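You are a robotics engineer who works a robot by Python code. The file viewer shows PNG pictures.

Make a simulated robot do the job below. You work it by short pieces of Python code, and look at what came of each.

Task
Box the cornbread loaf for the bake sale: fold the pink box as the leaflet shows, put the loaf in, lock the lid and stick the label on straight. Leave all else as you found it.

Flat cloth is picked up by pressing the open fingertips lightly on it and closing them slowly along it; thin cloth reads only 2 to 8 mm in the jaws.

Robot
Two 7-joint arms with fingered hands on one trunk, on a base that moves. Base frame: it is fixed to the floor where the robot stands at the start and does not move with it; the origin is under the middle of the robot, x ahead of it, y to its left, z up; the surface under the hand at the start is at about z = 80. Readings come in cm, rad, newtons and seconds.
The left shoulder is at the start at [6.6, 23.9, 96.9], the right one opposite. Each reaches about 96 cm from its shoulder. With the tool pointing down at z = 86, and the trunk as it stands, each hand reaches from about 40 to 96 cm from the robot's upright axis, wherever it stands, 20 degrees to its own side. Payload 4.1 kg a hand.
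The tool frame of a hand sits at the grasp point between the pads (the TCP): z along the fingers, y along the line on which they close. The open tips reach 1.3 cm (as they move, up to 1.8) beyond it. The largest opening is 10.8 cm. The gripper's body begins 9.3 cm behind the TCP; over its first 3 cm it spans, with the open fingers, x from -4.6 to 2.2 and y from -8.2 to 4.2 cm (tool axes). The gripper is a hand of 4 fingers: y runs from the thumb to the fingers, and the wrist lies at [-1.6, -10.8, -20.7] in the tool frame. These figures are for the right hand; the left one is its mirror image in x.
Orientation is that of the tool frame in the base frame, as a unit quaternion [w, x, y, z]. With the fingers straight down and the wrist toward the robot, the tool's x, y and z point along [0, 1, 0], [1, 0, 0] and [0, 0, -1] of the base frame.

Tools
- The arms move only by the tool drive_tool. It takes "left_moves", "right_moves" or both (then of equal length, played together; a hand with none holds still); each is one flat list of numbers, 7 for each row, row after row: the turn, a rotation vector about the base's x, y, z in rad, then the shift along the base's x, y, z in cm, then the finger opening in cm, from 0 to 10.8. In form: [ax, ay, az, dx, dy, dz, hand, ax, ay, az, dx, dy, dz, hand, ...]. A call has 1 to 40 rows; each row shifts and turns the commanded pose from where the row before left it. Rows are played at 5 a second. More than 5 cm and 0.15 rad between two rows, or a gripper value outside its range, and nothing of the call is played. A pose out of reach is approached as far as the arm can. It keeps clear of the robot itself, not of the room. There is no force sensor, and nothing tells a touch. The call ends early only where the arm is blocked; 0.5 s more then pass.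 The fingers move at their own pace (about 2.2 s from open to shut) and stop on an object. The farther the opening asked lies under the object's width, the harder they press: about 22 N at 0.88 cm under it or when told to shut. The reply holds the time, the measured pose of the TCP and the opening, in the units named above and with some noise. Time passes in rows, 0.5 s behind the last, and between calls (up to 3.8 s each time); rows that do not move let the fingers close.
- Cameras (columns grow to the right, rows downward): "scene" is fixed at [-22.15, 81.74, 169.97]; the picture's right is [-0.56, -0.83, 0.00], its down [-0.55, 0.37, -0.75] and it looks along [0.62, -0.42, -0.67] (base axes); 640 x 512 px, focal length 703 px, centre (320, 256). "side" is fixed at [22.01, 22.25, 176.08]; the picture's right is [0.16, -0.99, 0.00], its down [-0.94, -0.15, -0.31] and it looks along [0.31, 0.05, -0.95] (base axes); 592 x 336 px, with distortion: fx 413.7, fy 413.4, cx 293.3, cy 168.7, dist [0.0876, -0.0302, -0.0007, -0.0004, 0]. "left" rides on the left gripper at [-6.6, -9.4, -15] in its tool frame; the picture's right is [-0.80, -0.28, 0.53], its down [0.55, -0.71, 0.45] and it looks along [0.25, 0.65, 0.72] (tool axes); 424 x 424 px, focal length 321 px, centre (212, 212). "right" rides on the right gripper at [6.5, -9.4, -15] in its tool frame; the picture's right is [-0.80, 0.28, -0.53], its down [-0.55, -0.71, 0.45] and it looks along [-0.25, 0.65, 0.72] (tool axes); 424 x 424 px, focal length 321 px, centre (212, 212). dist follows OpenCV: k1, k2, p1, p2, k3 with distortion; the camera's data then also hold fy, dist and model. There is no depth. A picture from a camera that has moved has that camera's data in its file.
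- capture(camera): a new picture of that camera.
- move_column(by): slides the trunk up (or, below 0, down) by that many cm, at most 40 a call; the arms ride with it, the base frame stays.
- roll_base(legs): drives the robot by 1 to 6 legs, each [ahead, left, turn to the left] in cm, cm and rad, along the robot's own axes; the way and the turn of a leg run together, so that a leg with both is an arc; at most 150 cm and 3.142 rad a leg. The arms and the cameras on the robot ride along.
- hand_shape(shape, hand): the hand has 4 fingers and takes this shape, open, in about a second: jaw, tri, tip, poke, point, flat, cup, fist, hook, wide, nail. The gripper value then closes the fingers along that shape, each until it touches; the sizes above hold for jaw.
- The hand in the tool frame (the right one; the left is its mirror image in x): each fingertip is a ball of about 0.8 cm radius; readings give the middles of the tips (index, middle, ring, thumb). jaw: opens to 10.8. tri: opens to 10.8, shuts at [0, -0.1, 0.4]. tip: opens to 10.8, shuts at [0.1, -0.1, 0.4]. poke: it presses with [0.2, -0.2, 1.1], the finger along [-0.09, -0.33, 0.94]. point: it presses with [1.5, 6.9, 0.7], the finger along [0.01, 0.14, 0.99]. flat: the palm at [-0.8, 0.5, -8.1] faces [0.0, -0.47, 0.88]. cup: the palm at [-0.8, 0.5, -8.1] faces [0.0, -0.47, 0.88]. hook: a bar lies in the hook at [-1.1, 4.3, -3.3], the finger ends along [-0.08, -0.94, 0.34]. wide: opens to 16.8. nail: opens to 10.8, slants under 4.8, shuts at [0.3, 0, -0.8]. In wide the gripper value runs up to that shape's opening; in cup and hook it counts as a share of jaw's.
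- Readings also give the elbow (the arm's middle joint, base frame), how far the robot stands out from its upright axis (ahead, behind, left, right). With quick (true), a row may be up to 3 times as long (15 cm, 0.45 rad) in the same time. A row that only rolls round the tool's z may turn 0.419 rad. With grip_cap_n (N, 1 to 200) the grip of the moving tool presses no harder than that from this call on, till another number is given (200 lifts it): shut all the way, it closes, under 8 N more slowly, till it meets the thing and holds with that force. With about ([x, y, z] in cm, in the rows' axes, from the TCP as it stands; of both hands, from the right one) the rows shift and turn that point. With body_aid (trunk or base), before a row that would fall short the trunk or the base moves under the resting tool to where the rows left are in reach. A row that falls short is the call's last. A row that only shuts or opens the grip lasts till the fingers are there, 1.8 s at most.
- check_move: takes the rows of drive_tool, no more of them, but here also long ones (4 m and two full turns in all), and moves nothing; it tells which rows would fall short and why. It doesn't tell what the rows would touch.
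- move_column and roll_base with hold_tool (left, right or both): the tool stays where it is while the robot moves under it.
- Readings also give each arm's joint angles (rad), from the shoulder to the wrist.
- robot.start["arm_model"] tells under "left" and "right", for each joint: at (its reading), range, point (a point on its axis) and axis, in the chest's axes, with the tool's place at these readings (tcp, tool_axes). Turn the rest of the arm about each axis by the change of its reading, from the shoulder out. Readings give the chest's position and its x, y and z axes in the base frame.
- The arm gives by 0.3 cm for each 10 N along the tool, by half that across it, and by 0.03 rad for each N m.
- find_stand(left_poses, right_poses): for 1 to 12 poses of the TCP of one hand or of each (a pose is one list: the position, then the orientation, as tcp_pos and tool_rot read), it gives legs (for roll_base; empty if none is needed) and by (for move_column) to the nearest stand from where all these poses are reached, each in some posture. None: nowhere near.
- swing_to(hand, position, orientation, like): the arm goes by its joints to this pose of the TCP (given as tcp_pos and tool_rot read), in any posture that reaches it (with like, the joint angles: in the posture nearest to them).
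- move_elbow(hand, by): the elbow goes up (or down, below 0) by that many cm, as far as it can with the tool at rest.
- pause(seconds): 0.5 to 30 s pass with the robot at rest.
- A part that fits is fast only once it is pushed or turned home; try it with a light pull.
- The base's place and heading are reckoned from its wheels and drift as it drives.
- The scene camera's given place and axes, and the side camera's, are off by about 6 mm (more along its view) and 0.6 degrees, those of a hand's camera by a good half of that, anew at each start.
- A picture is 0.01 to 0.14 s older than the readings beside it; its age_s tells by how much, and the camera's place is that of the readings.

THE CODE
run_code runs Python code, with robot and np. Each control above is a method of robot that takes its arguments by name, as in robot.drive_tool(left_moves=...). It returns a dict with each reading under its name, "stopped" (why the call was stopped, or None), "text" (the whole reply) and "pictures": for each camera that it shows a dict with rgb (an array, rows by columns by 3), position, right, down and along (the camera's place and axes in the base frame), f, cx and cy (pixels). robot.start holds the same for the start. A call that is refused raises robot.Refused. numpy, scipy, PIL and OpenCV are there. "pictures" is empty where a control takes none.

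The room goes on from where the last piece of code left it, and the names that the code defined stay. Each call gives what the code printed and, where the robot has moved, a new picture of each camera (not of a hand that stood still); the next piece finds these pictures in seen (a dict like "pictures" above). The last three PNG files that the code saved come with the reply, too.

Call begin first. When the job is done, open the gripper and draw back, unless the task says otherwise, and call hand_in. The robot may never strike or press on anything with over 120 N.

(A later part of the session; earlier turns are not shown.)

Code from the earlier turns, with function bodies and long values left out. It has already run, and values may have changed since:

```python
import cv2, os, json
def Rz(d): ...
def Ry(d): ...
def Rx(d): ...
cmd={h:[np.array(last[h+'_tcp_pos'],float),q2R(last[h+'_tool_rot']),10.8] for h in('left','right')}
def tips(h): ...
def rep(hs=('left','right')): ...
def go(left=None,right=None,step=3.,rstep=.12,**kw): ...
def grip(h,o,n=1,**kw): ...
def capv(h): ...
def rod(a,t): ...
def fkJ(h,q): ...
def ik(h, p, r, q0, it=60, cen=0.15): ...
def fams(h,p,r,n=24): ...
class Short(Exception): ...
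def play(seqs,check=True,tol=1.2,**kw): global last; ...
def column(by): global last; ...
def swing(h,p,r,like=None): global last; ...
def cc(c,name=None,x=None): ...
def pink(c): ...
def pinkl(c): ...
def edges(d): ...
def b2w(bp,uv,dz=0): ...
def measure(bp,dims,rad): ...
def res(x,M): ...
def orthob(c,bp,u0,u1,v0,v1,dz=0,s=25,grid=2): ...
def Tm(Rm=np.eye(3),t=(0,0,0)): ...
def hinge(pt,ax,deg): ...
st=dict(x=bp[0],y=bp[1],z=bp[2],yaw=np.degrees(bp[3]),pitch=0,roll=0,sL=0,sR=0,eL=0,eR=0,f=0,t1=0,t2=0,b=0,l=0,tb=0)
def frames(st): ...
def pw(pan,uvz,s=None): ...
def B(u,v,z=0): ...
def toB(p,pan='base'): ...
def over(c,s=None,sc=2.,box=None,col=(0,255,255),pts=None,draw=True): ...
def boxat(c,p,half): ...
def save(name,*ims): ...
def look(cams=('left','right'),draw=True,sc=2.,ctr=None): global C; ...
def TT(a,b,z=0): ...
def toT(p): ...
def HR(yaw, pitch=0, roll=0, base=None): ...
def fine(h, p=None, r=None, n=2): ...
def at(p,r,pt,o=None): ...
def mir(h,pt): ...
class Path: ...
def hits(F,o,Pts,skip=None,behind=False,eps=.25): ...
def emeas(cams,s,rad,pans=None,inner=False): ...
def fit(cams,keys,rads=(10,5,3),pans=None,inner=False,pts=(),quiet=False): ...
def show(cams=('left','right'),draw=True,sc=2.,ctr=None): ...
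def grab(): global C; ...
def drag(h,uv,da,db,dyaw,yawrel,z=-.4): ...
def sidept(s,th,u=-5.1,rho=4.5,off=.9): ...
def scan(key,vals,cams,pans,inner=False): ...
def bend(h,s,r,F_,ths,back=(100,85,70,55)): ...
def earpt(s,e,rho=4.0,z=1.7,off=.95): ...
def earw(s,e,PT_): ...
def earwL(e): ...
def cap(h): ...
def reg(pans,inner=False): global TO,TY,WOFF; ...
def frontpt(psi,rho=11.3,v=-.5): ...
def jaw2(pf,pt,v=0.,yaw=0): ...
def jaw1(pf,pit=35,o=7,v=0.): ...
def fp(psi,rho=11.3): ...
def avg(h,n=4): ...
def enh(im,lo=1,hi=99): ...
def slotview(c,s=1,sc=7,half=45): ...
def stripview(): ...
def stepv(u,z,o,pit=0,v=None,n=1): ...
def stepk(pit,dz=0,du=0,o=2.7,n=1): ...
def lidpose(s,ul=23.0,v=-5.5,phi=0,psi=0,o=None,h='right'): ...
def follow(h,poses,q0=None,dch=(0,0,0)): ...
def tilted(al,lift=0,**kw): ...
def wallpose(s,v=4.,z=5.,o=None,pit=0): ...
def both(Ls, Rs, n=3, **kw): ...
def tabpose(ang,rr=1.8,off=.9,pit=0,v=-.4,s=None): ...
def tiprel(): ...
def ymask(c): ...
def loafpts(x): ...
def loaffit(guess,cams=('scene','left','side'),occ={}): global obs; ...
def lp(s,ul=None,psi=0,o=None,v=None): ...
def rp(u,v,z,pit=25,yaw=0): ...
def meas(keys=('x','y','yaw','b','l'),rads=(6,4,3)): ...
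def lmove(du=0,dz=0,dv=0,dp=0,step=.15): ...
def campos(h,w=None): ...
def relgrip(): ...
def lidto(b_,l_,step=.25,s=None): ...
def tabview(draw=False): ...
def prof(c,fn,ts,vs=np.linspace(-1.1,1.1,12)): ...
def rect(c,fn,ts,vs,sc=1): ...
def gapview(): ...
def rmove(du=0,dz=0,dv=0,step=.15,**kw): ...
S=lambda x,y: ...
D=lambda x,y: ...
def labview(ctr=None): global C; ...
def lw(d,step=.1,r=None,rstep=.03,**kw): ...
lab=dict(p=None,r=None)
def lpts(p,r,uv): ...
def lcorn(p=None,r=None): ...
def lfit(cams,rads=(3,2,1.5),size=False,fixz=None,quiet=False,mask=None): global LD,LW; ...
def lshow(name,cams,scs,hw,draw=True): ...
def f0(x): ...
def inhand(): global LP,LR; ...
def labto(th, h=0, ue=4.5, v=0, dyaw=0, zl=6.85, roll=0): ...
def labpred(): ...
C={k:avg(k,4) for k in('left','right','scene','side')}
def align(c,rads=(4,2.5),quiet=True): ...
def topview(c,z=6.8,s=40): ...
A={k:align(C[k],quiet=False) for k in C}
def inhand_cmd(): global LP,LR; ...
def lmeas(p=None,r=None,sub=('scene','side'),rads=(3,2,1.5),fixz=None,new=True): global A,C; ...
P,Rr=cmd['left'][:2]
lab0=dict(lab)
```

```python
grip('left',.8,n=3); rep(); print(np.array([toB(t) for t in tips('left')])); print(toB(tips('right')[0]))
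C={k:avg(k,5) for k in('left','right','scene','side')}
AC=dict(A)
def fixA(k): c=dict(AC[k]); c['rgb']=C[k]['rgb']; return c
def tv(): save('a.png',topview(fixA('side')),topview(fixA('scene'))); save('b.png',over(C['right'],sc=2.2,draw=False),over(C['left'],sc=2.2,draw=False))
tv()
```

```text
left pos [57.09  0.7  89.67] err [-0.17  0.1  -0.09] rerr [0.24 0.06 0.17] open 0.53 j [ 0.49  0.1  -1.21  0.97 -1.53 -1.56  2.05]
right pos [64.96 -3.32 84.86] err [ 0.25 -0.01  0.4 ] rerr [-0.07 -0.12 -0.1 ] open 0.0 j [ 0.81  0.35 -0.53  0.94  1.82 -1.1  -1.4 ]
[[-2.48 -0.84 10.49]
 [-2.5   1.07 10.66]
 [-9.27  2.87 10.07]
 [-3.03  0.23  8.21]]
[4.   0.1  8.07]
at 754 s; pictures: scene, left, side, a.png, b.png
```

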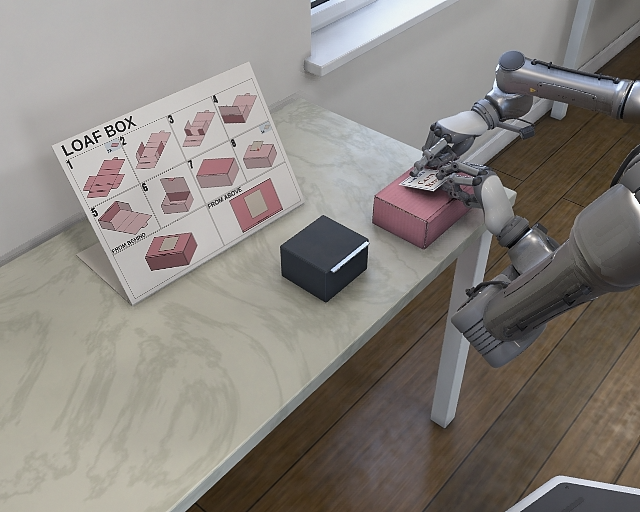

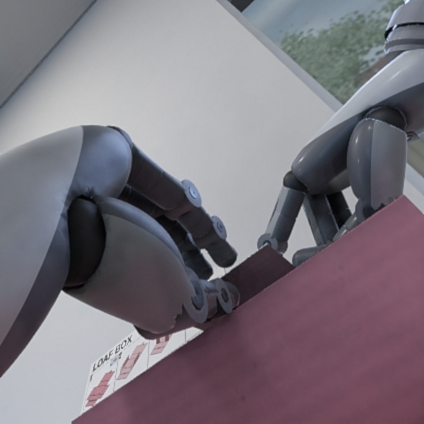

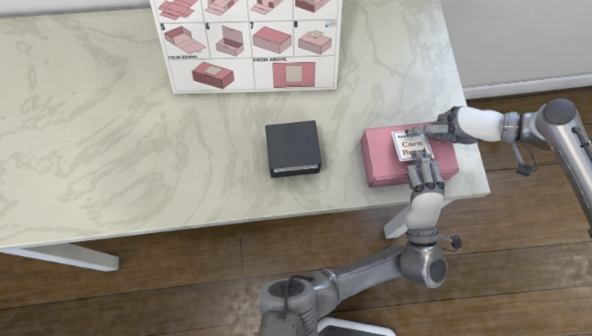

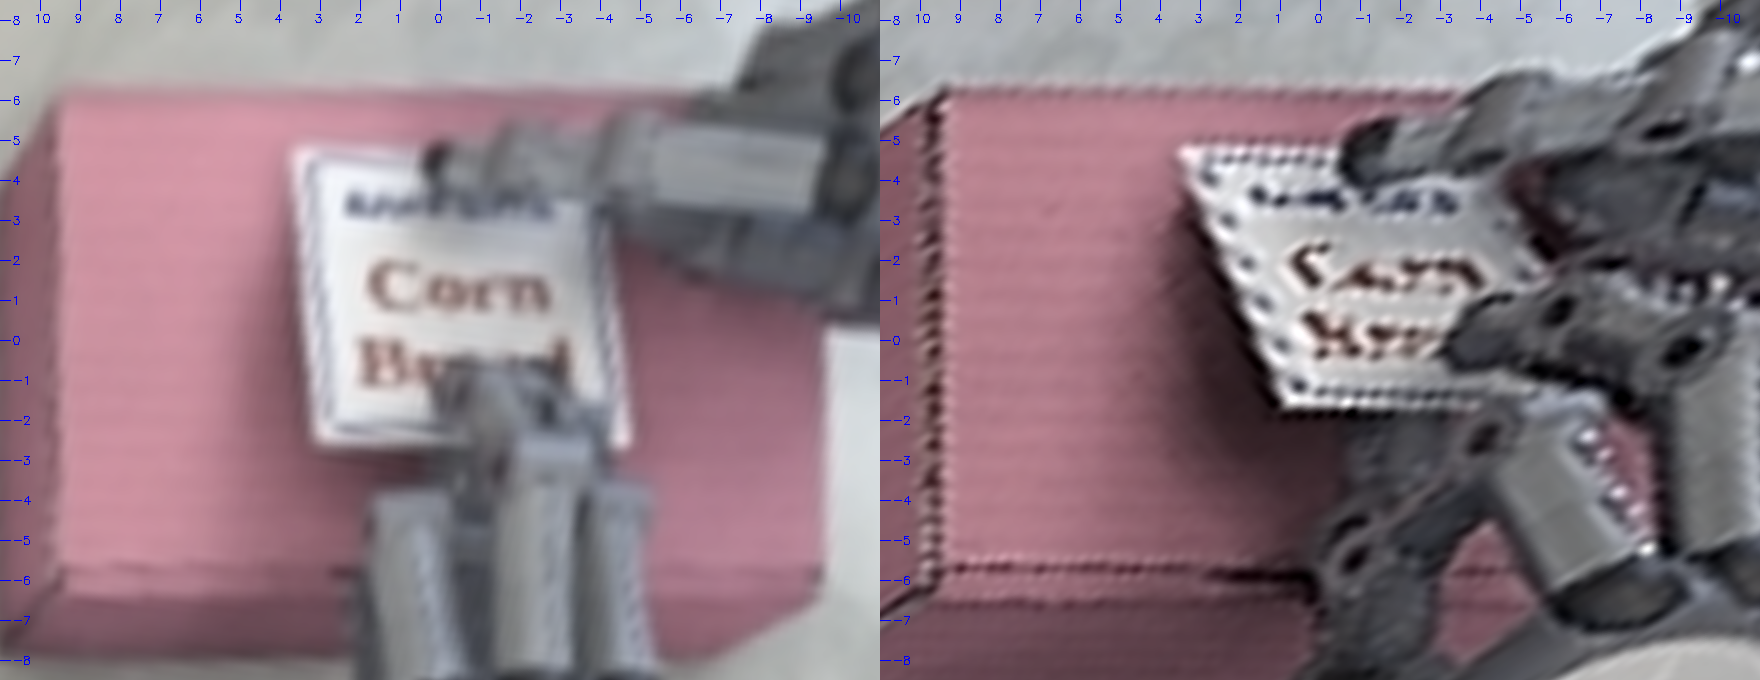

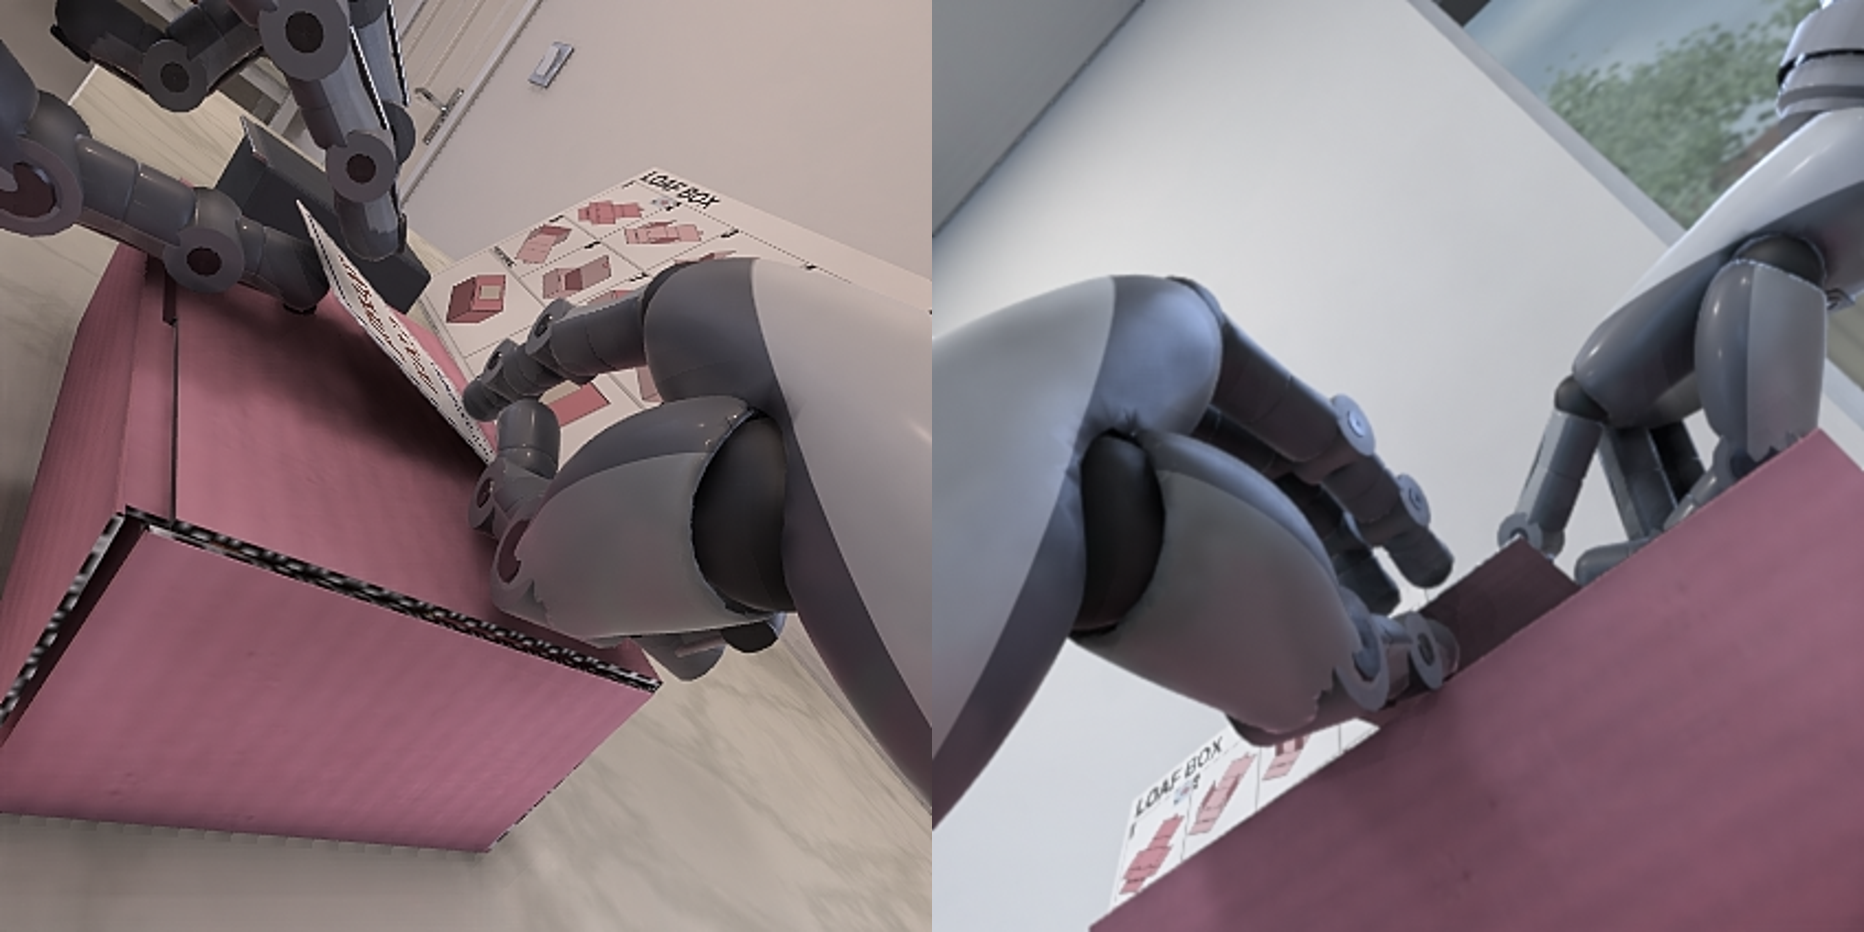

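```python
lmove(du=-.7,dz=.05,step=.1); rep(); print(np.array([toB(t) for t in tips('left')])); print(toB(tips('right')[0]))
C={k:avg(k,5) for k in('left','right','scene','side')}; tv()
```

```text
left pos [56.58  0.59 89.88] err [-0.01  0.19  0.07] rerr [0.24 0.06 0.17] open 0.53 j [ 0.48  0.11 -1.21  0.99 -1.53 -1.57  2.03]
right pos [64.96 -3.3  84.88] err [0.25 0.01 0.42] rerr [-0.07 -0.12 -0.1 ] open 0.0 j [ 0.81  0.35 -0.53  0.94  1.82 -1.1  -1.4 ]
[[-3.   -0.8  10.7 ]
 [-3.02  1.11 10.87]
 [-9.79  2.9  10.28]
 [-3.55  0.27  8.42]]
[4.01 0.12 8.09]
at 756 s; pictures: scene, left, side, a.png, b.png
```

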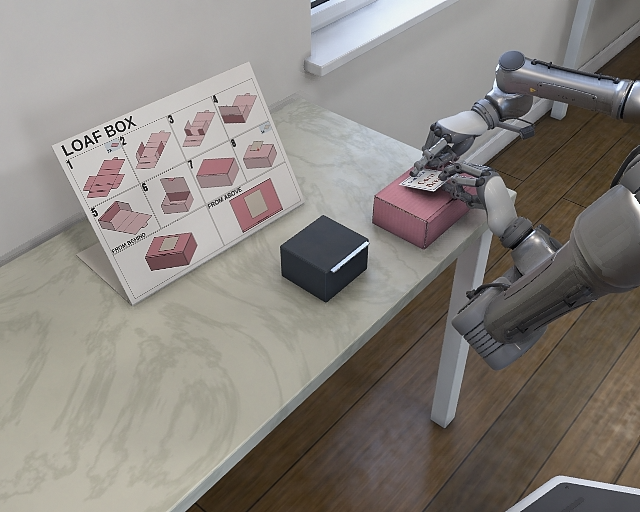

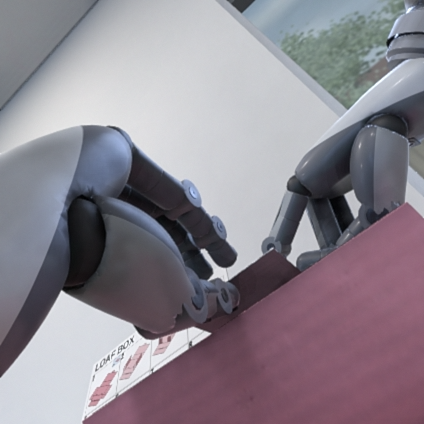

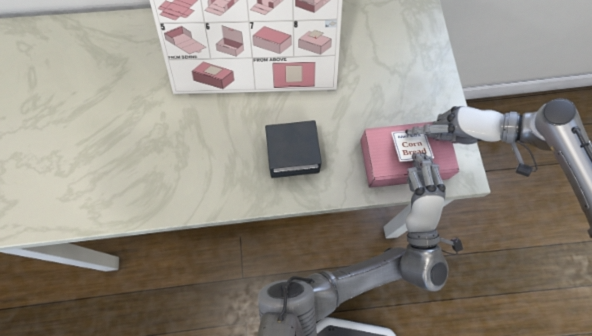

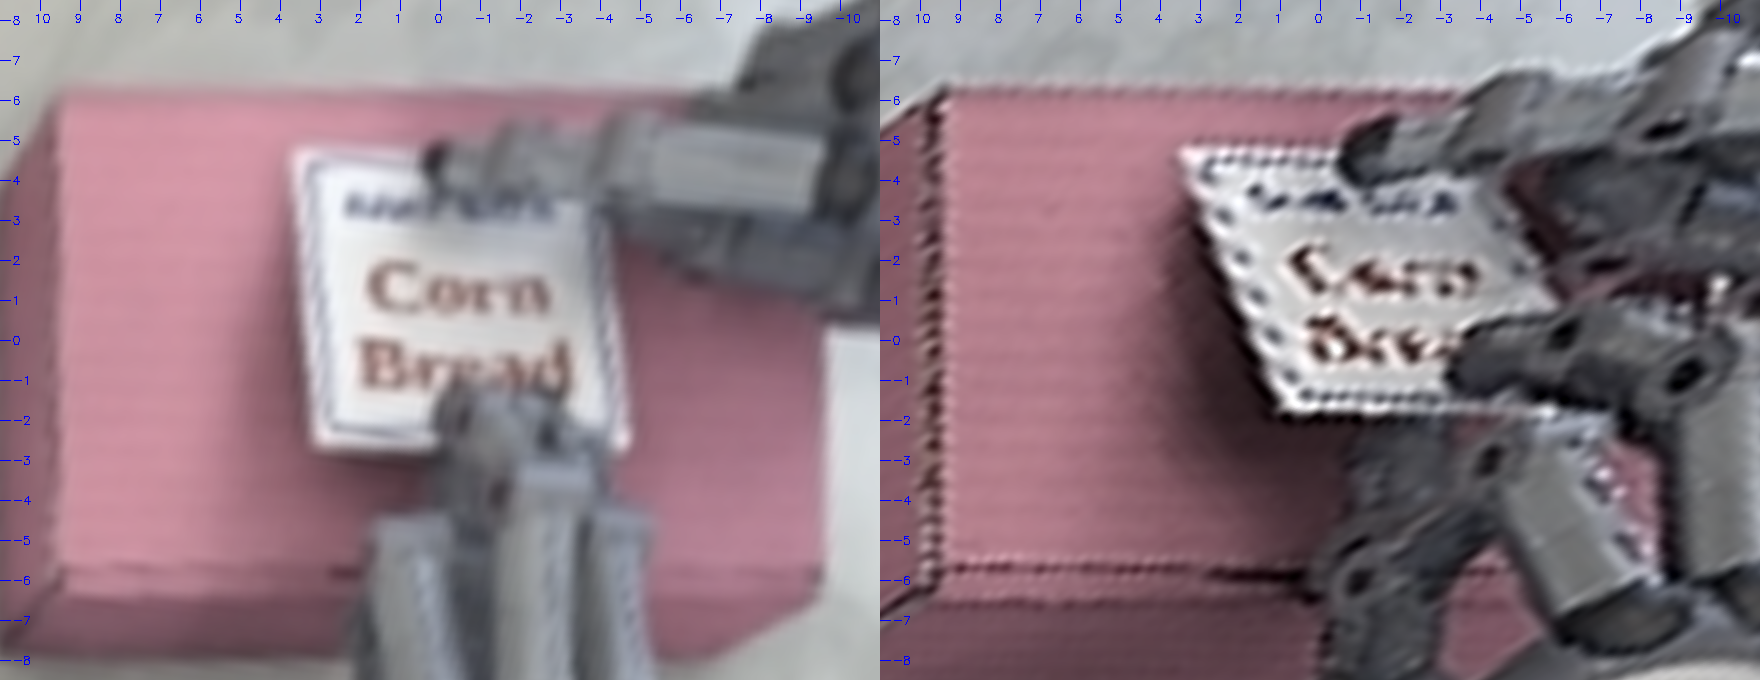

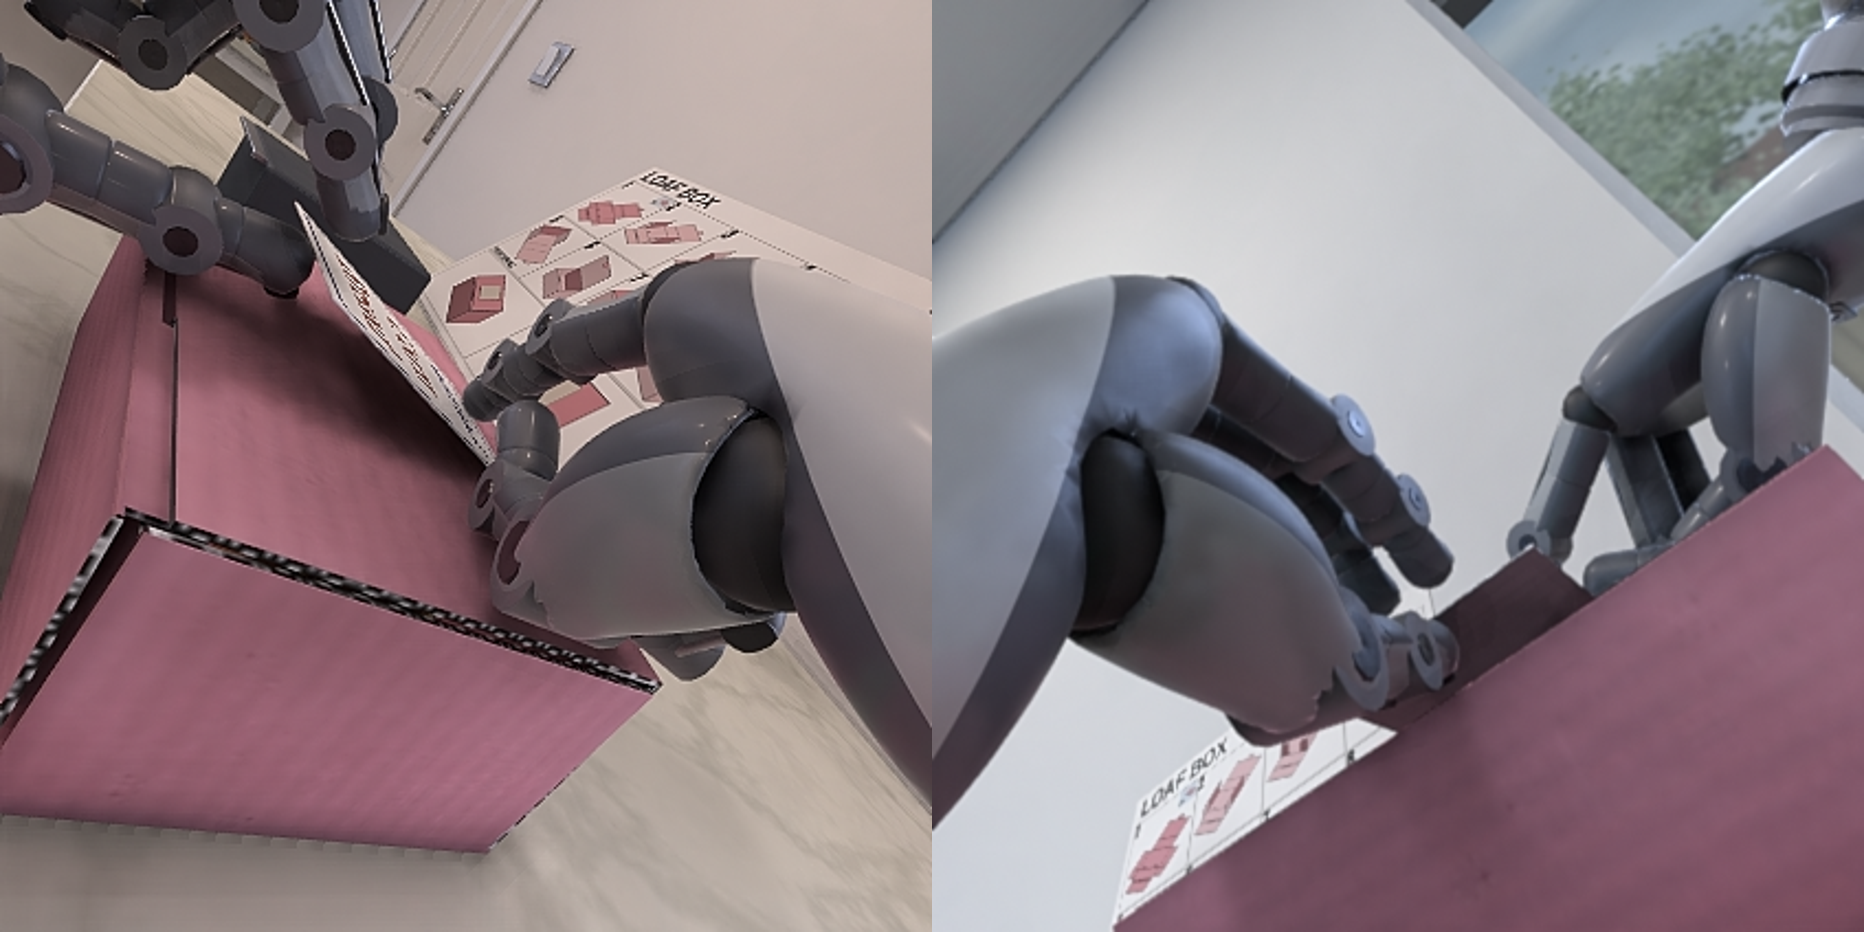

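```python
lmove(du=-1.6,dz=.05,step=.1); rep(); print(np.array([toB(t) for t in tips('left')])); print(toB(tips('right')[0]))
C={k:avg(k,5) for k in('left','right','scene','side')}; tv()
```

```text
left pos [55.12  0.07 89.92] err [0.07 0.12 0.06] rerr [0.24 0.06 0.17] open 0.53 j [ 0.46  0.11 -1.22  1.03 -1.54 -1.58  2.01]
right pos [64.95 -3.3  84.9 ] err [0.24 0.01 0.44] rerr [-0.07 -0.12 -0.1 ] open 0.0 j [ 0.81  0.35 -0.53  0.94  1.82 -1.1  -1.4 ]
[[ -4.55  -0.89  10.74]
 [ -4.57   1.02  10.91]
 [-11.34   2.82  10.32]
 [ -5.1    0.18   8.46]]
[4.   0.12 8.11]
at 760 s; pictures: scene, left, side, a.png, b.png
```

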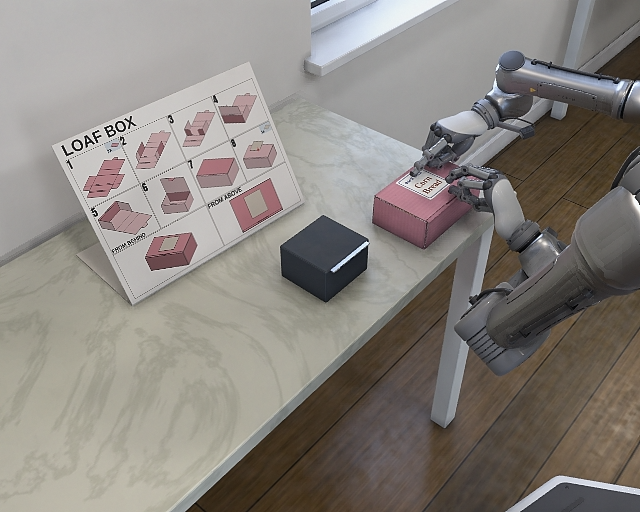

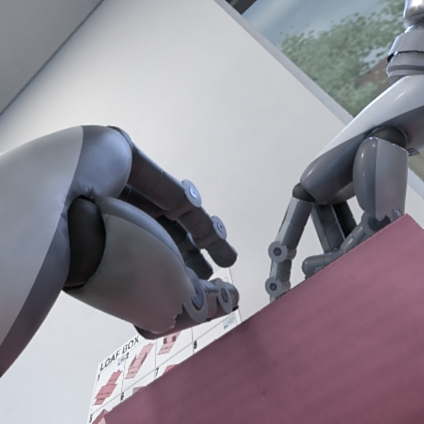

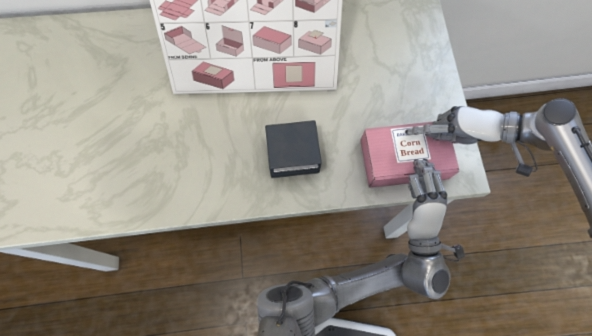

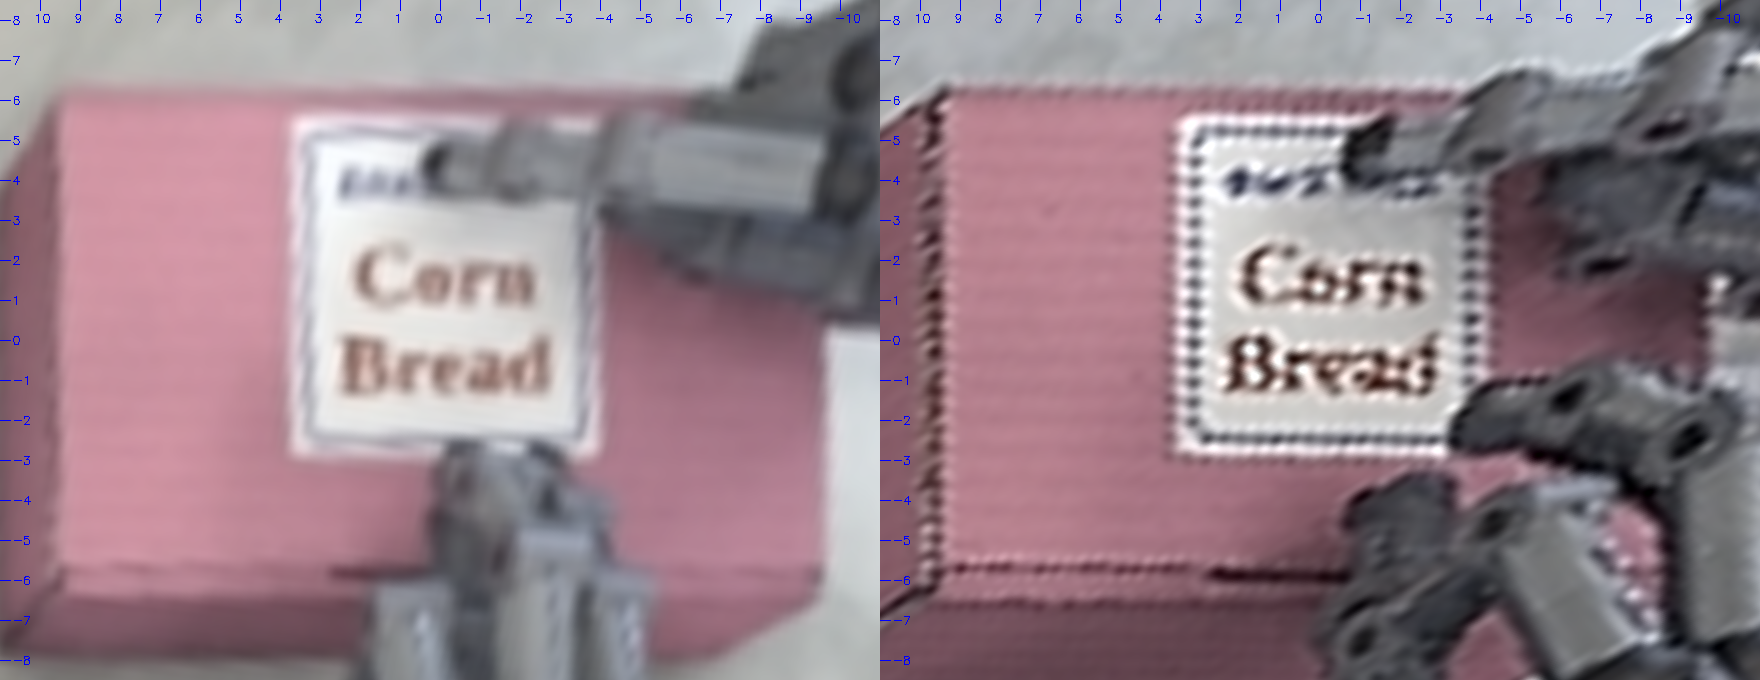

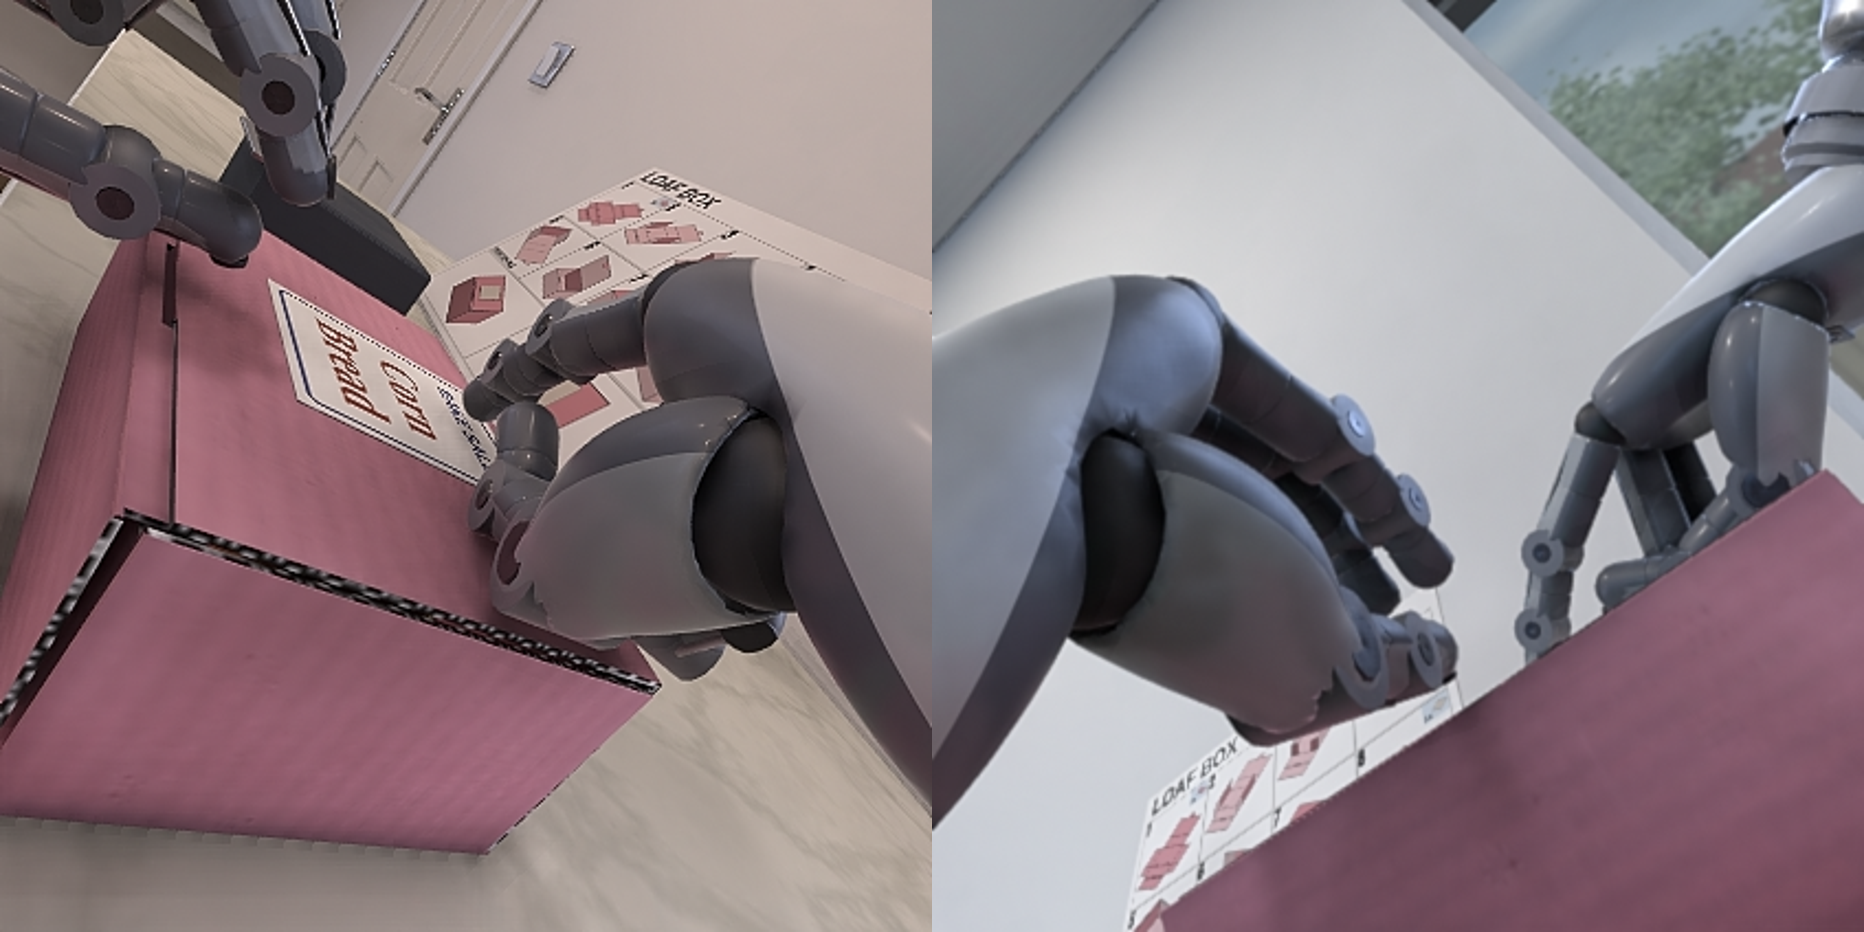

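```python
rmove(dz=1.5,step=.3); rep(['right']); print(np.array([toB(t) for t in tips('right')]))
lmove(du=-4,dz=2.6,step=.6)
go(right=[rp(6.4,-7,12,20,55)],step=1.5); rep()
print('left cam',toB(campos('left')))
lmeas(B(1.35,-.15,6.9),Rz(st['yaw']),fixz=None,rads=(3,2,1.5)); lab1=dict(lab); AC=dict(A); tv()
```

```text
right pos [64.83 -3.49 85.99] err [ 0.12 -0.18  0.03] rerr [-0.07 -0.23 -0.13] open 0.0 j [ 0.8   0.38 -0.55  1.01  1.83 -1.09 -1.36]
[[  3.83  -0.02   9.2 ]
 [  2.67  -9.87  10.83]
 [  3.86 -10.96  11.22]
 [  2.63  -4.23   9.88]]
left pos [51.28 -1.03 92.48] err [0.06 0.15 0.02] rerr [0.24 0.06 0.17] open 0.53 j [ 0.41  0.13 -1.24  1.2  -1.58 -1.61  1.87]
right pos [ 67.58 -10.24  89.63] err [-0.05 -0.19 -0.06] rerr [ 0.17 -0.21 -0.22] open 0.0 j [ 0.78  0.55 -0.64  1.28  1.6  -0.92 -0.91]
left cam [-25.83  -6.15   5.85]
lab n {0: 76, 1: 85} med 0.07 dil [0.51 0.65] size 8.27 7.50 p [61.46  1.72 87.13] ypr [16.57 -0.18  0.37]
('scene', 'side') [ 5.42  3.71  7.    5.45 -3.79  6.95 -2.82 -3.82  6.92 -2.85  3.68  6.97]
at 765 s; pictures: scene, right, left, side, a.png, b.png
```

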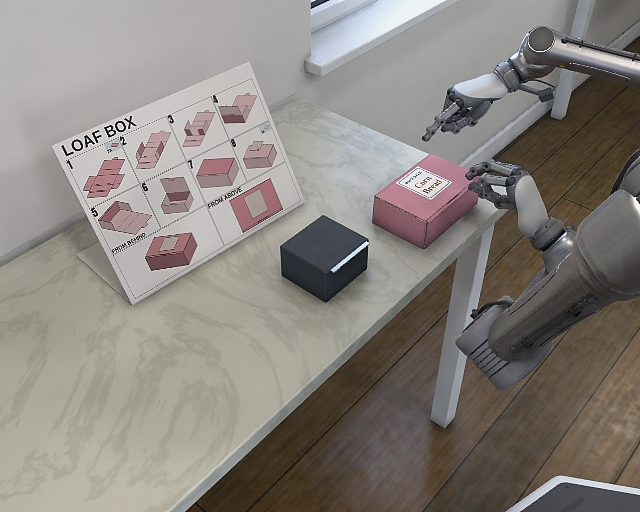

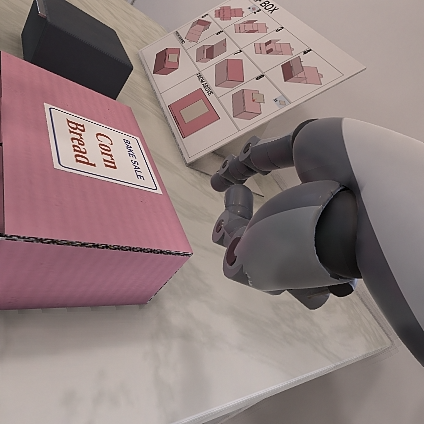

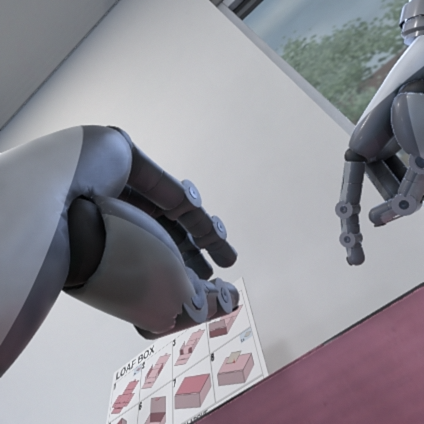

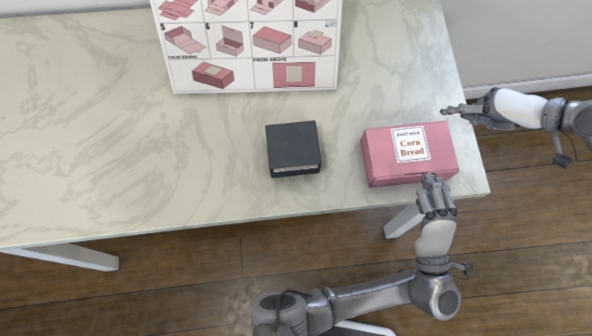

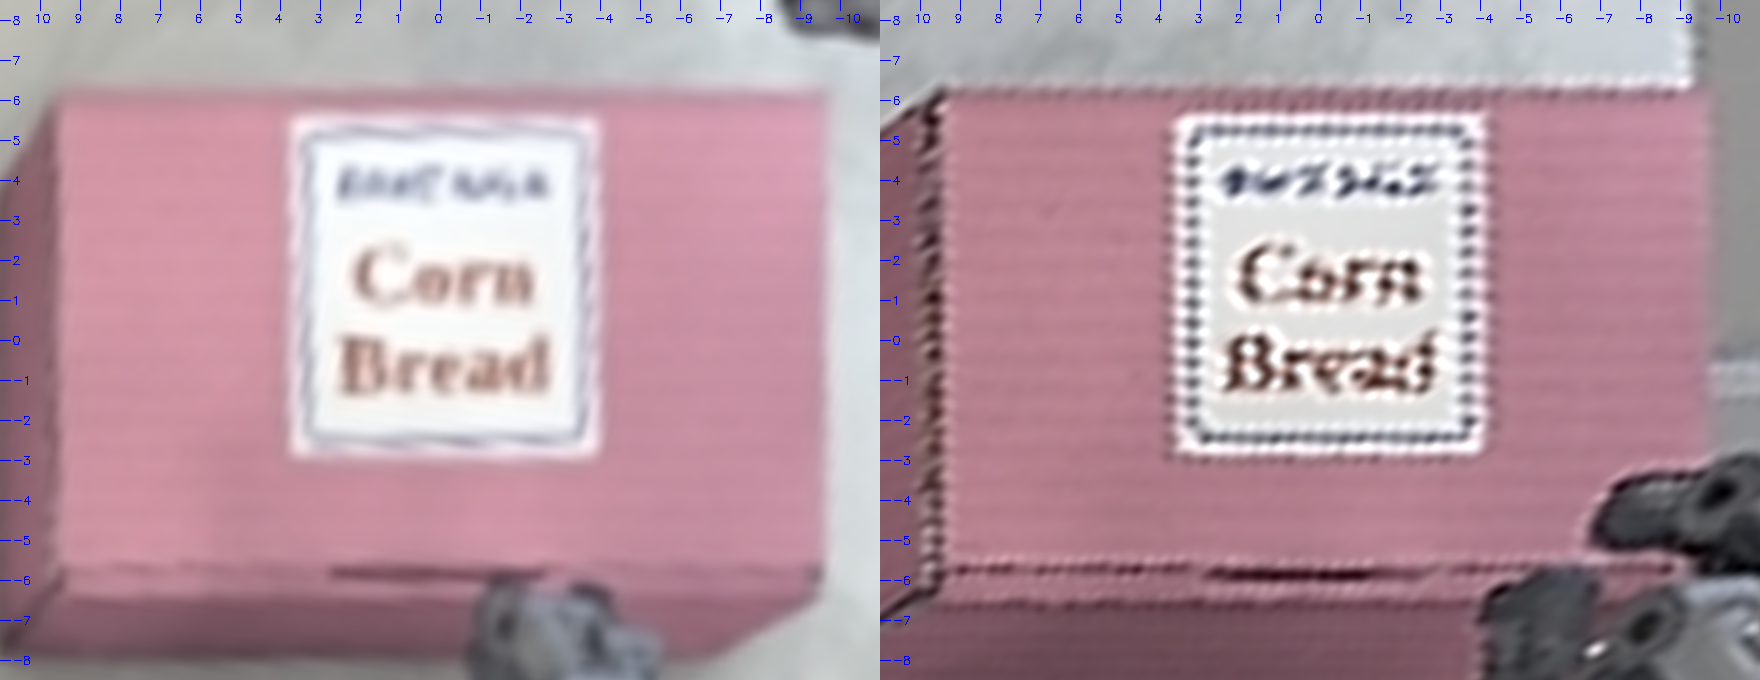

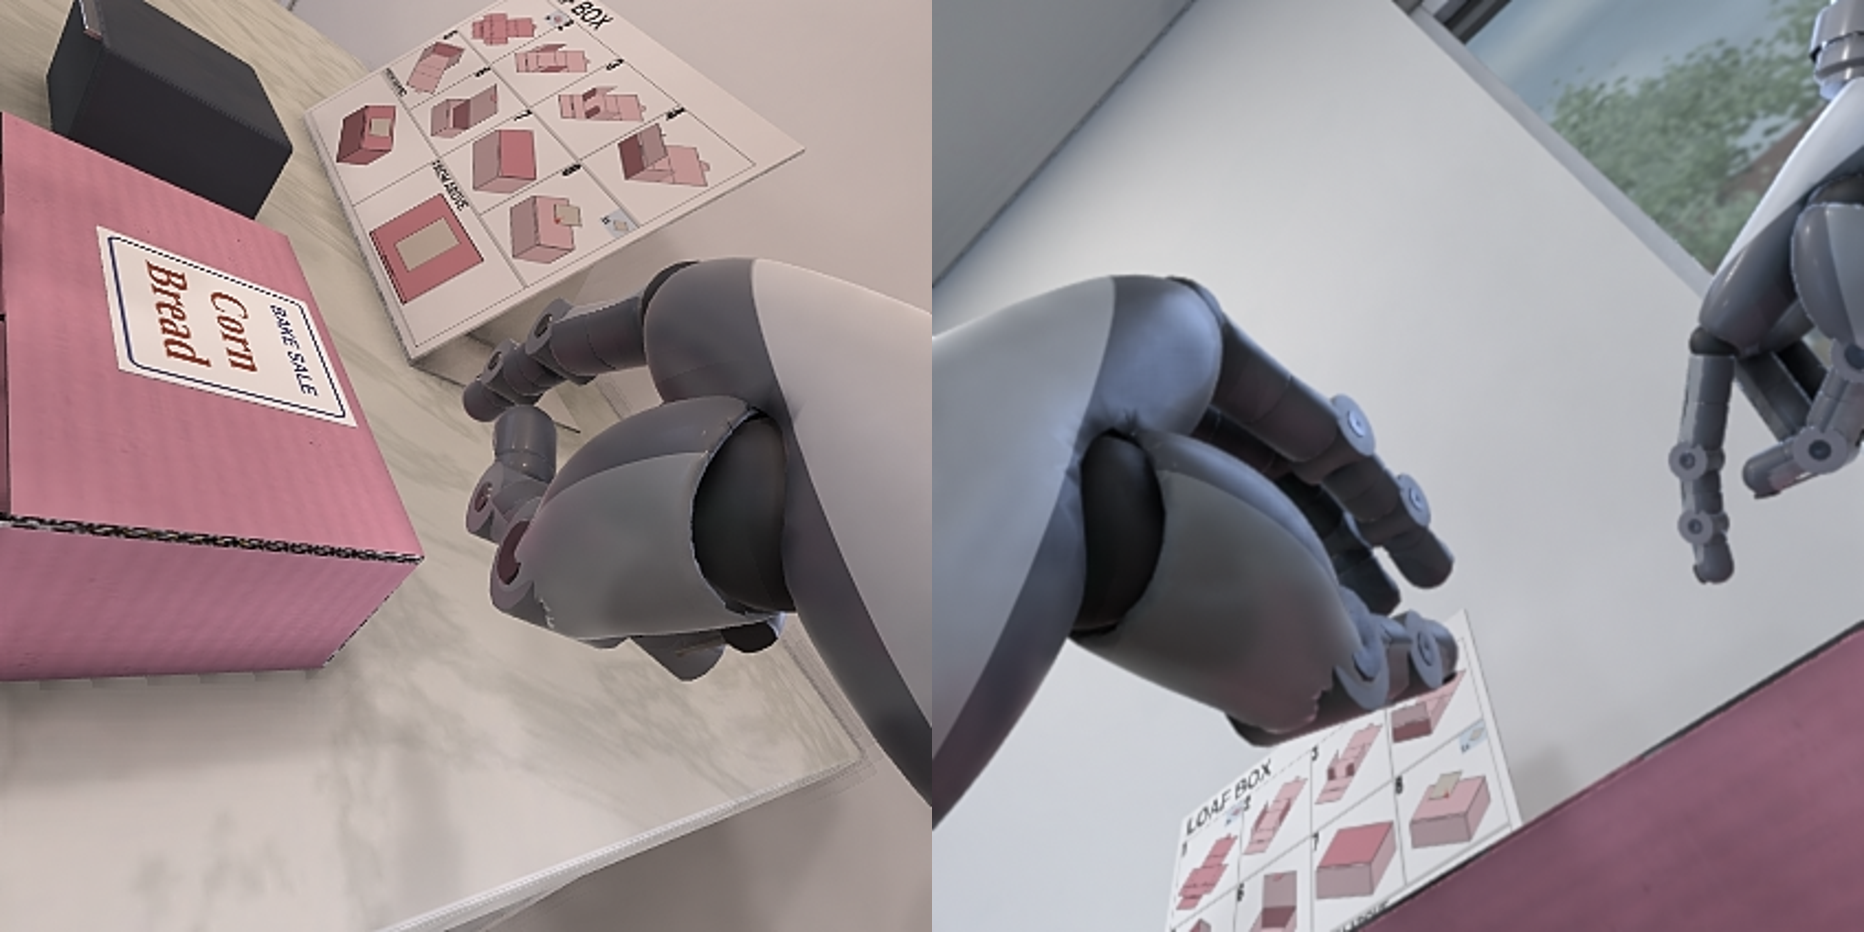

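```python
c=C['right']; src=np.float32([[370,232],[442,193],[485,260],[405,305]])/2.2-.5   # picture's box: BL, TL, TR, BR
dst=np.float32([[60,460],[60,60],[660,60],[660,460]])
im1=cv2.warpPerspective(c['rgb'],cv2.getPerspectiveTransform(src,dst),(720,520),flags=cv2.INTER_CUBIC)
c=C['side']; im2=over(c,sc=10.4,box=(265,50,325,100),draw=False)
save('c.png',im1,im2)
lmove(dz=1.8,dv=1.5,step=.6)
go(right=[rp(6.3,0.1,10,20,55)],step=1.5); go(right=[rp(6.3,0.1,8.3,20,55)],step=.4); rep(); print(np.array([toB(t) for t in tips('right')]))
def fv():
    global C
    C={k:avg(k,5) for k in('left','right','scene','side')}; t=tips('right')[0]
    save('a.png',topview(fixA('side')),topview(fixA('scene')))
    save('b.png',over(C['right'],sc=7,box=boxat(C['right'],t,60),draw=False),over(C['left'],sc=10.5,box=boxat(C['left'],t,40),draw=False))
fv()
```

```text
left pos [50.7   0.48 94.36] err [-0.09  0.22  0.1 ] rerr [0.24 0.06 0.17] open 0.53 j [ 0.4   0.18 -1.23  1.3  -1.57 -1.6   1.82]
right pos [65.55 -3.23 86.02] err [0.02 0.03 0.03] rerr [ 0.15 -0.34 -0.13] open 0.0 j [ 0.76  0.46 -0.73  1.3   1.49 -0.81 -0.83]
[[  6.2    0.1    8.19]
 [  3.08  -8.9   11.5 ]
 [  4.04 -10.17  11.9 ]
 [  4.15  -3.49   9.67]]
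at 769 s; pictures: scene, right, left, side, c.png, a.png, b.png
```

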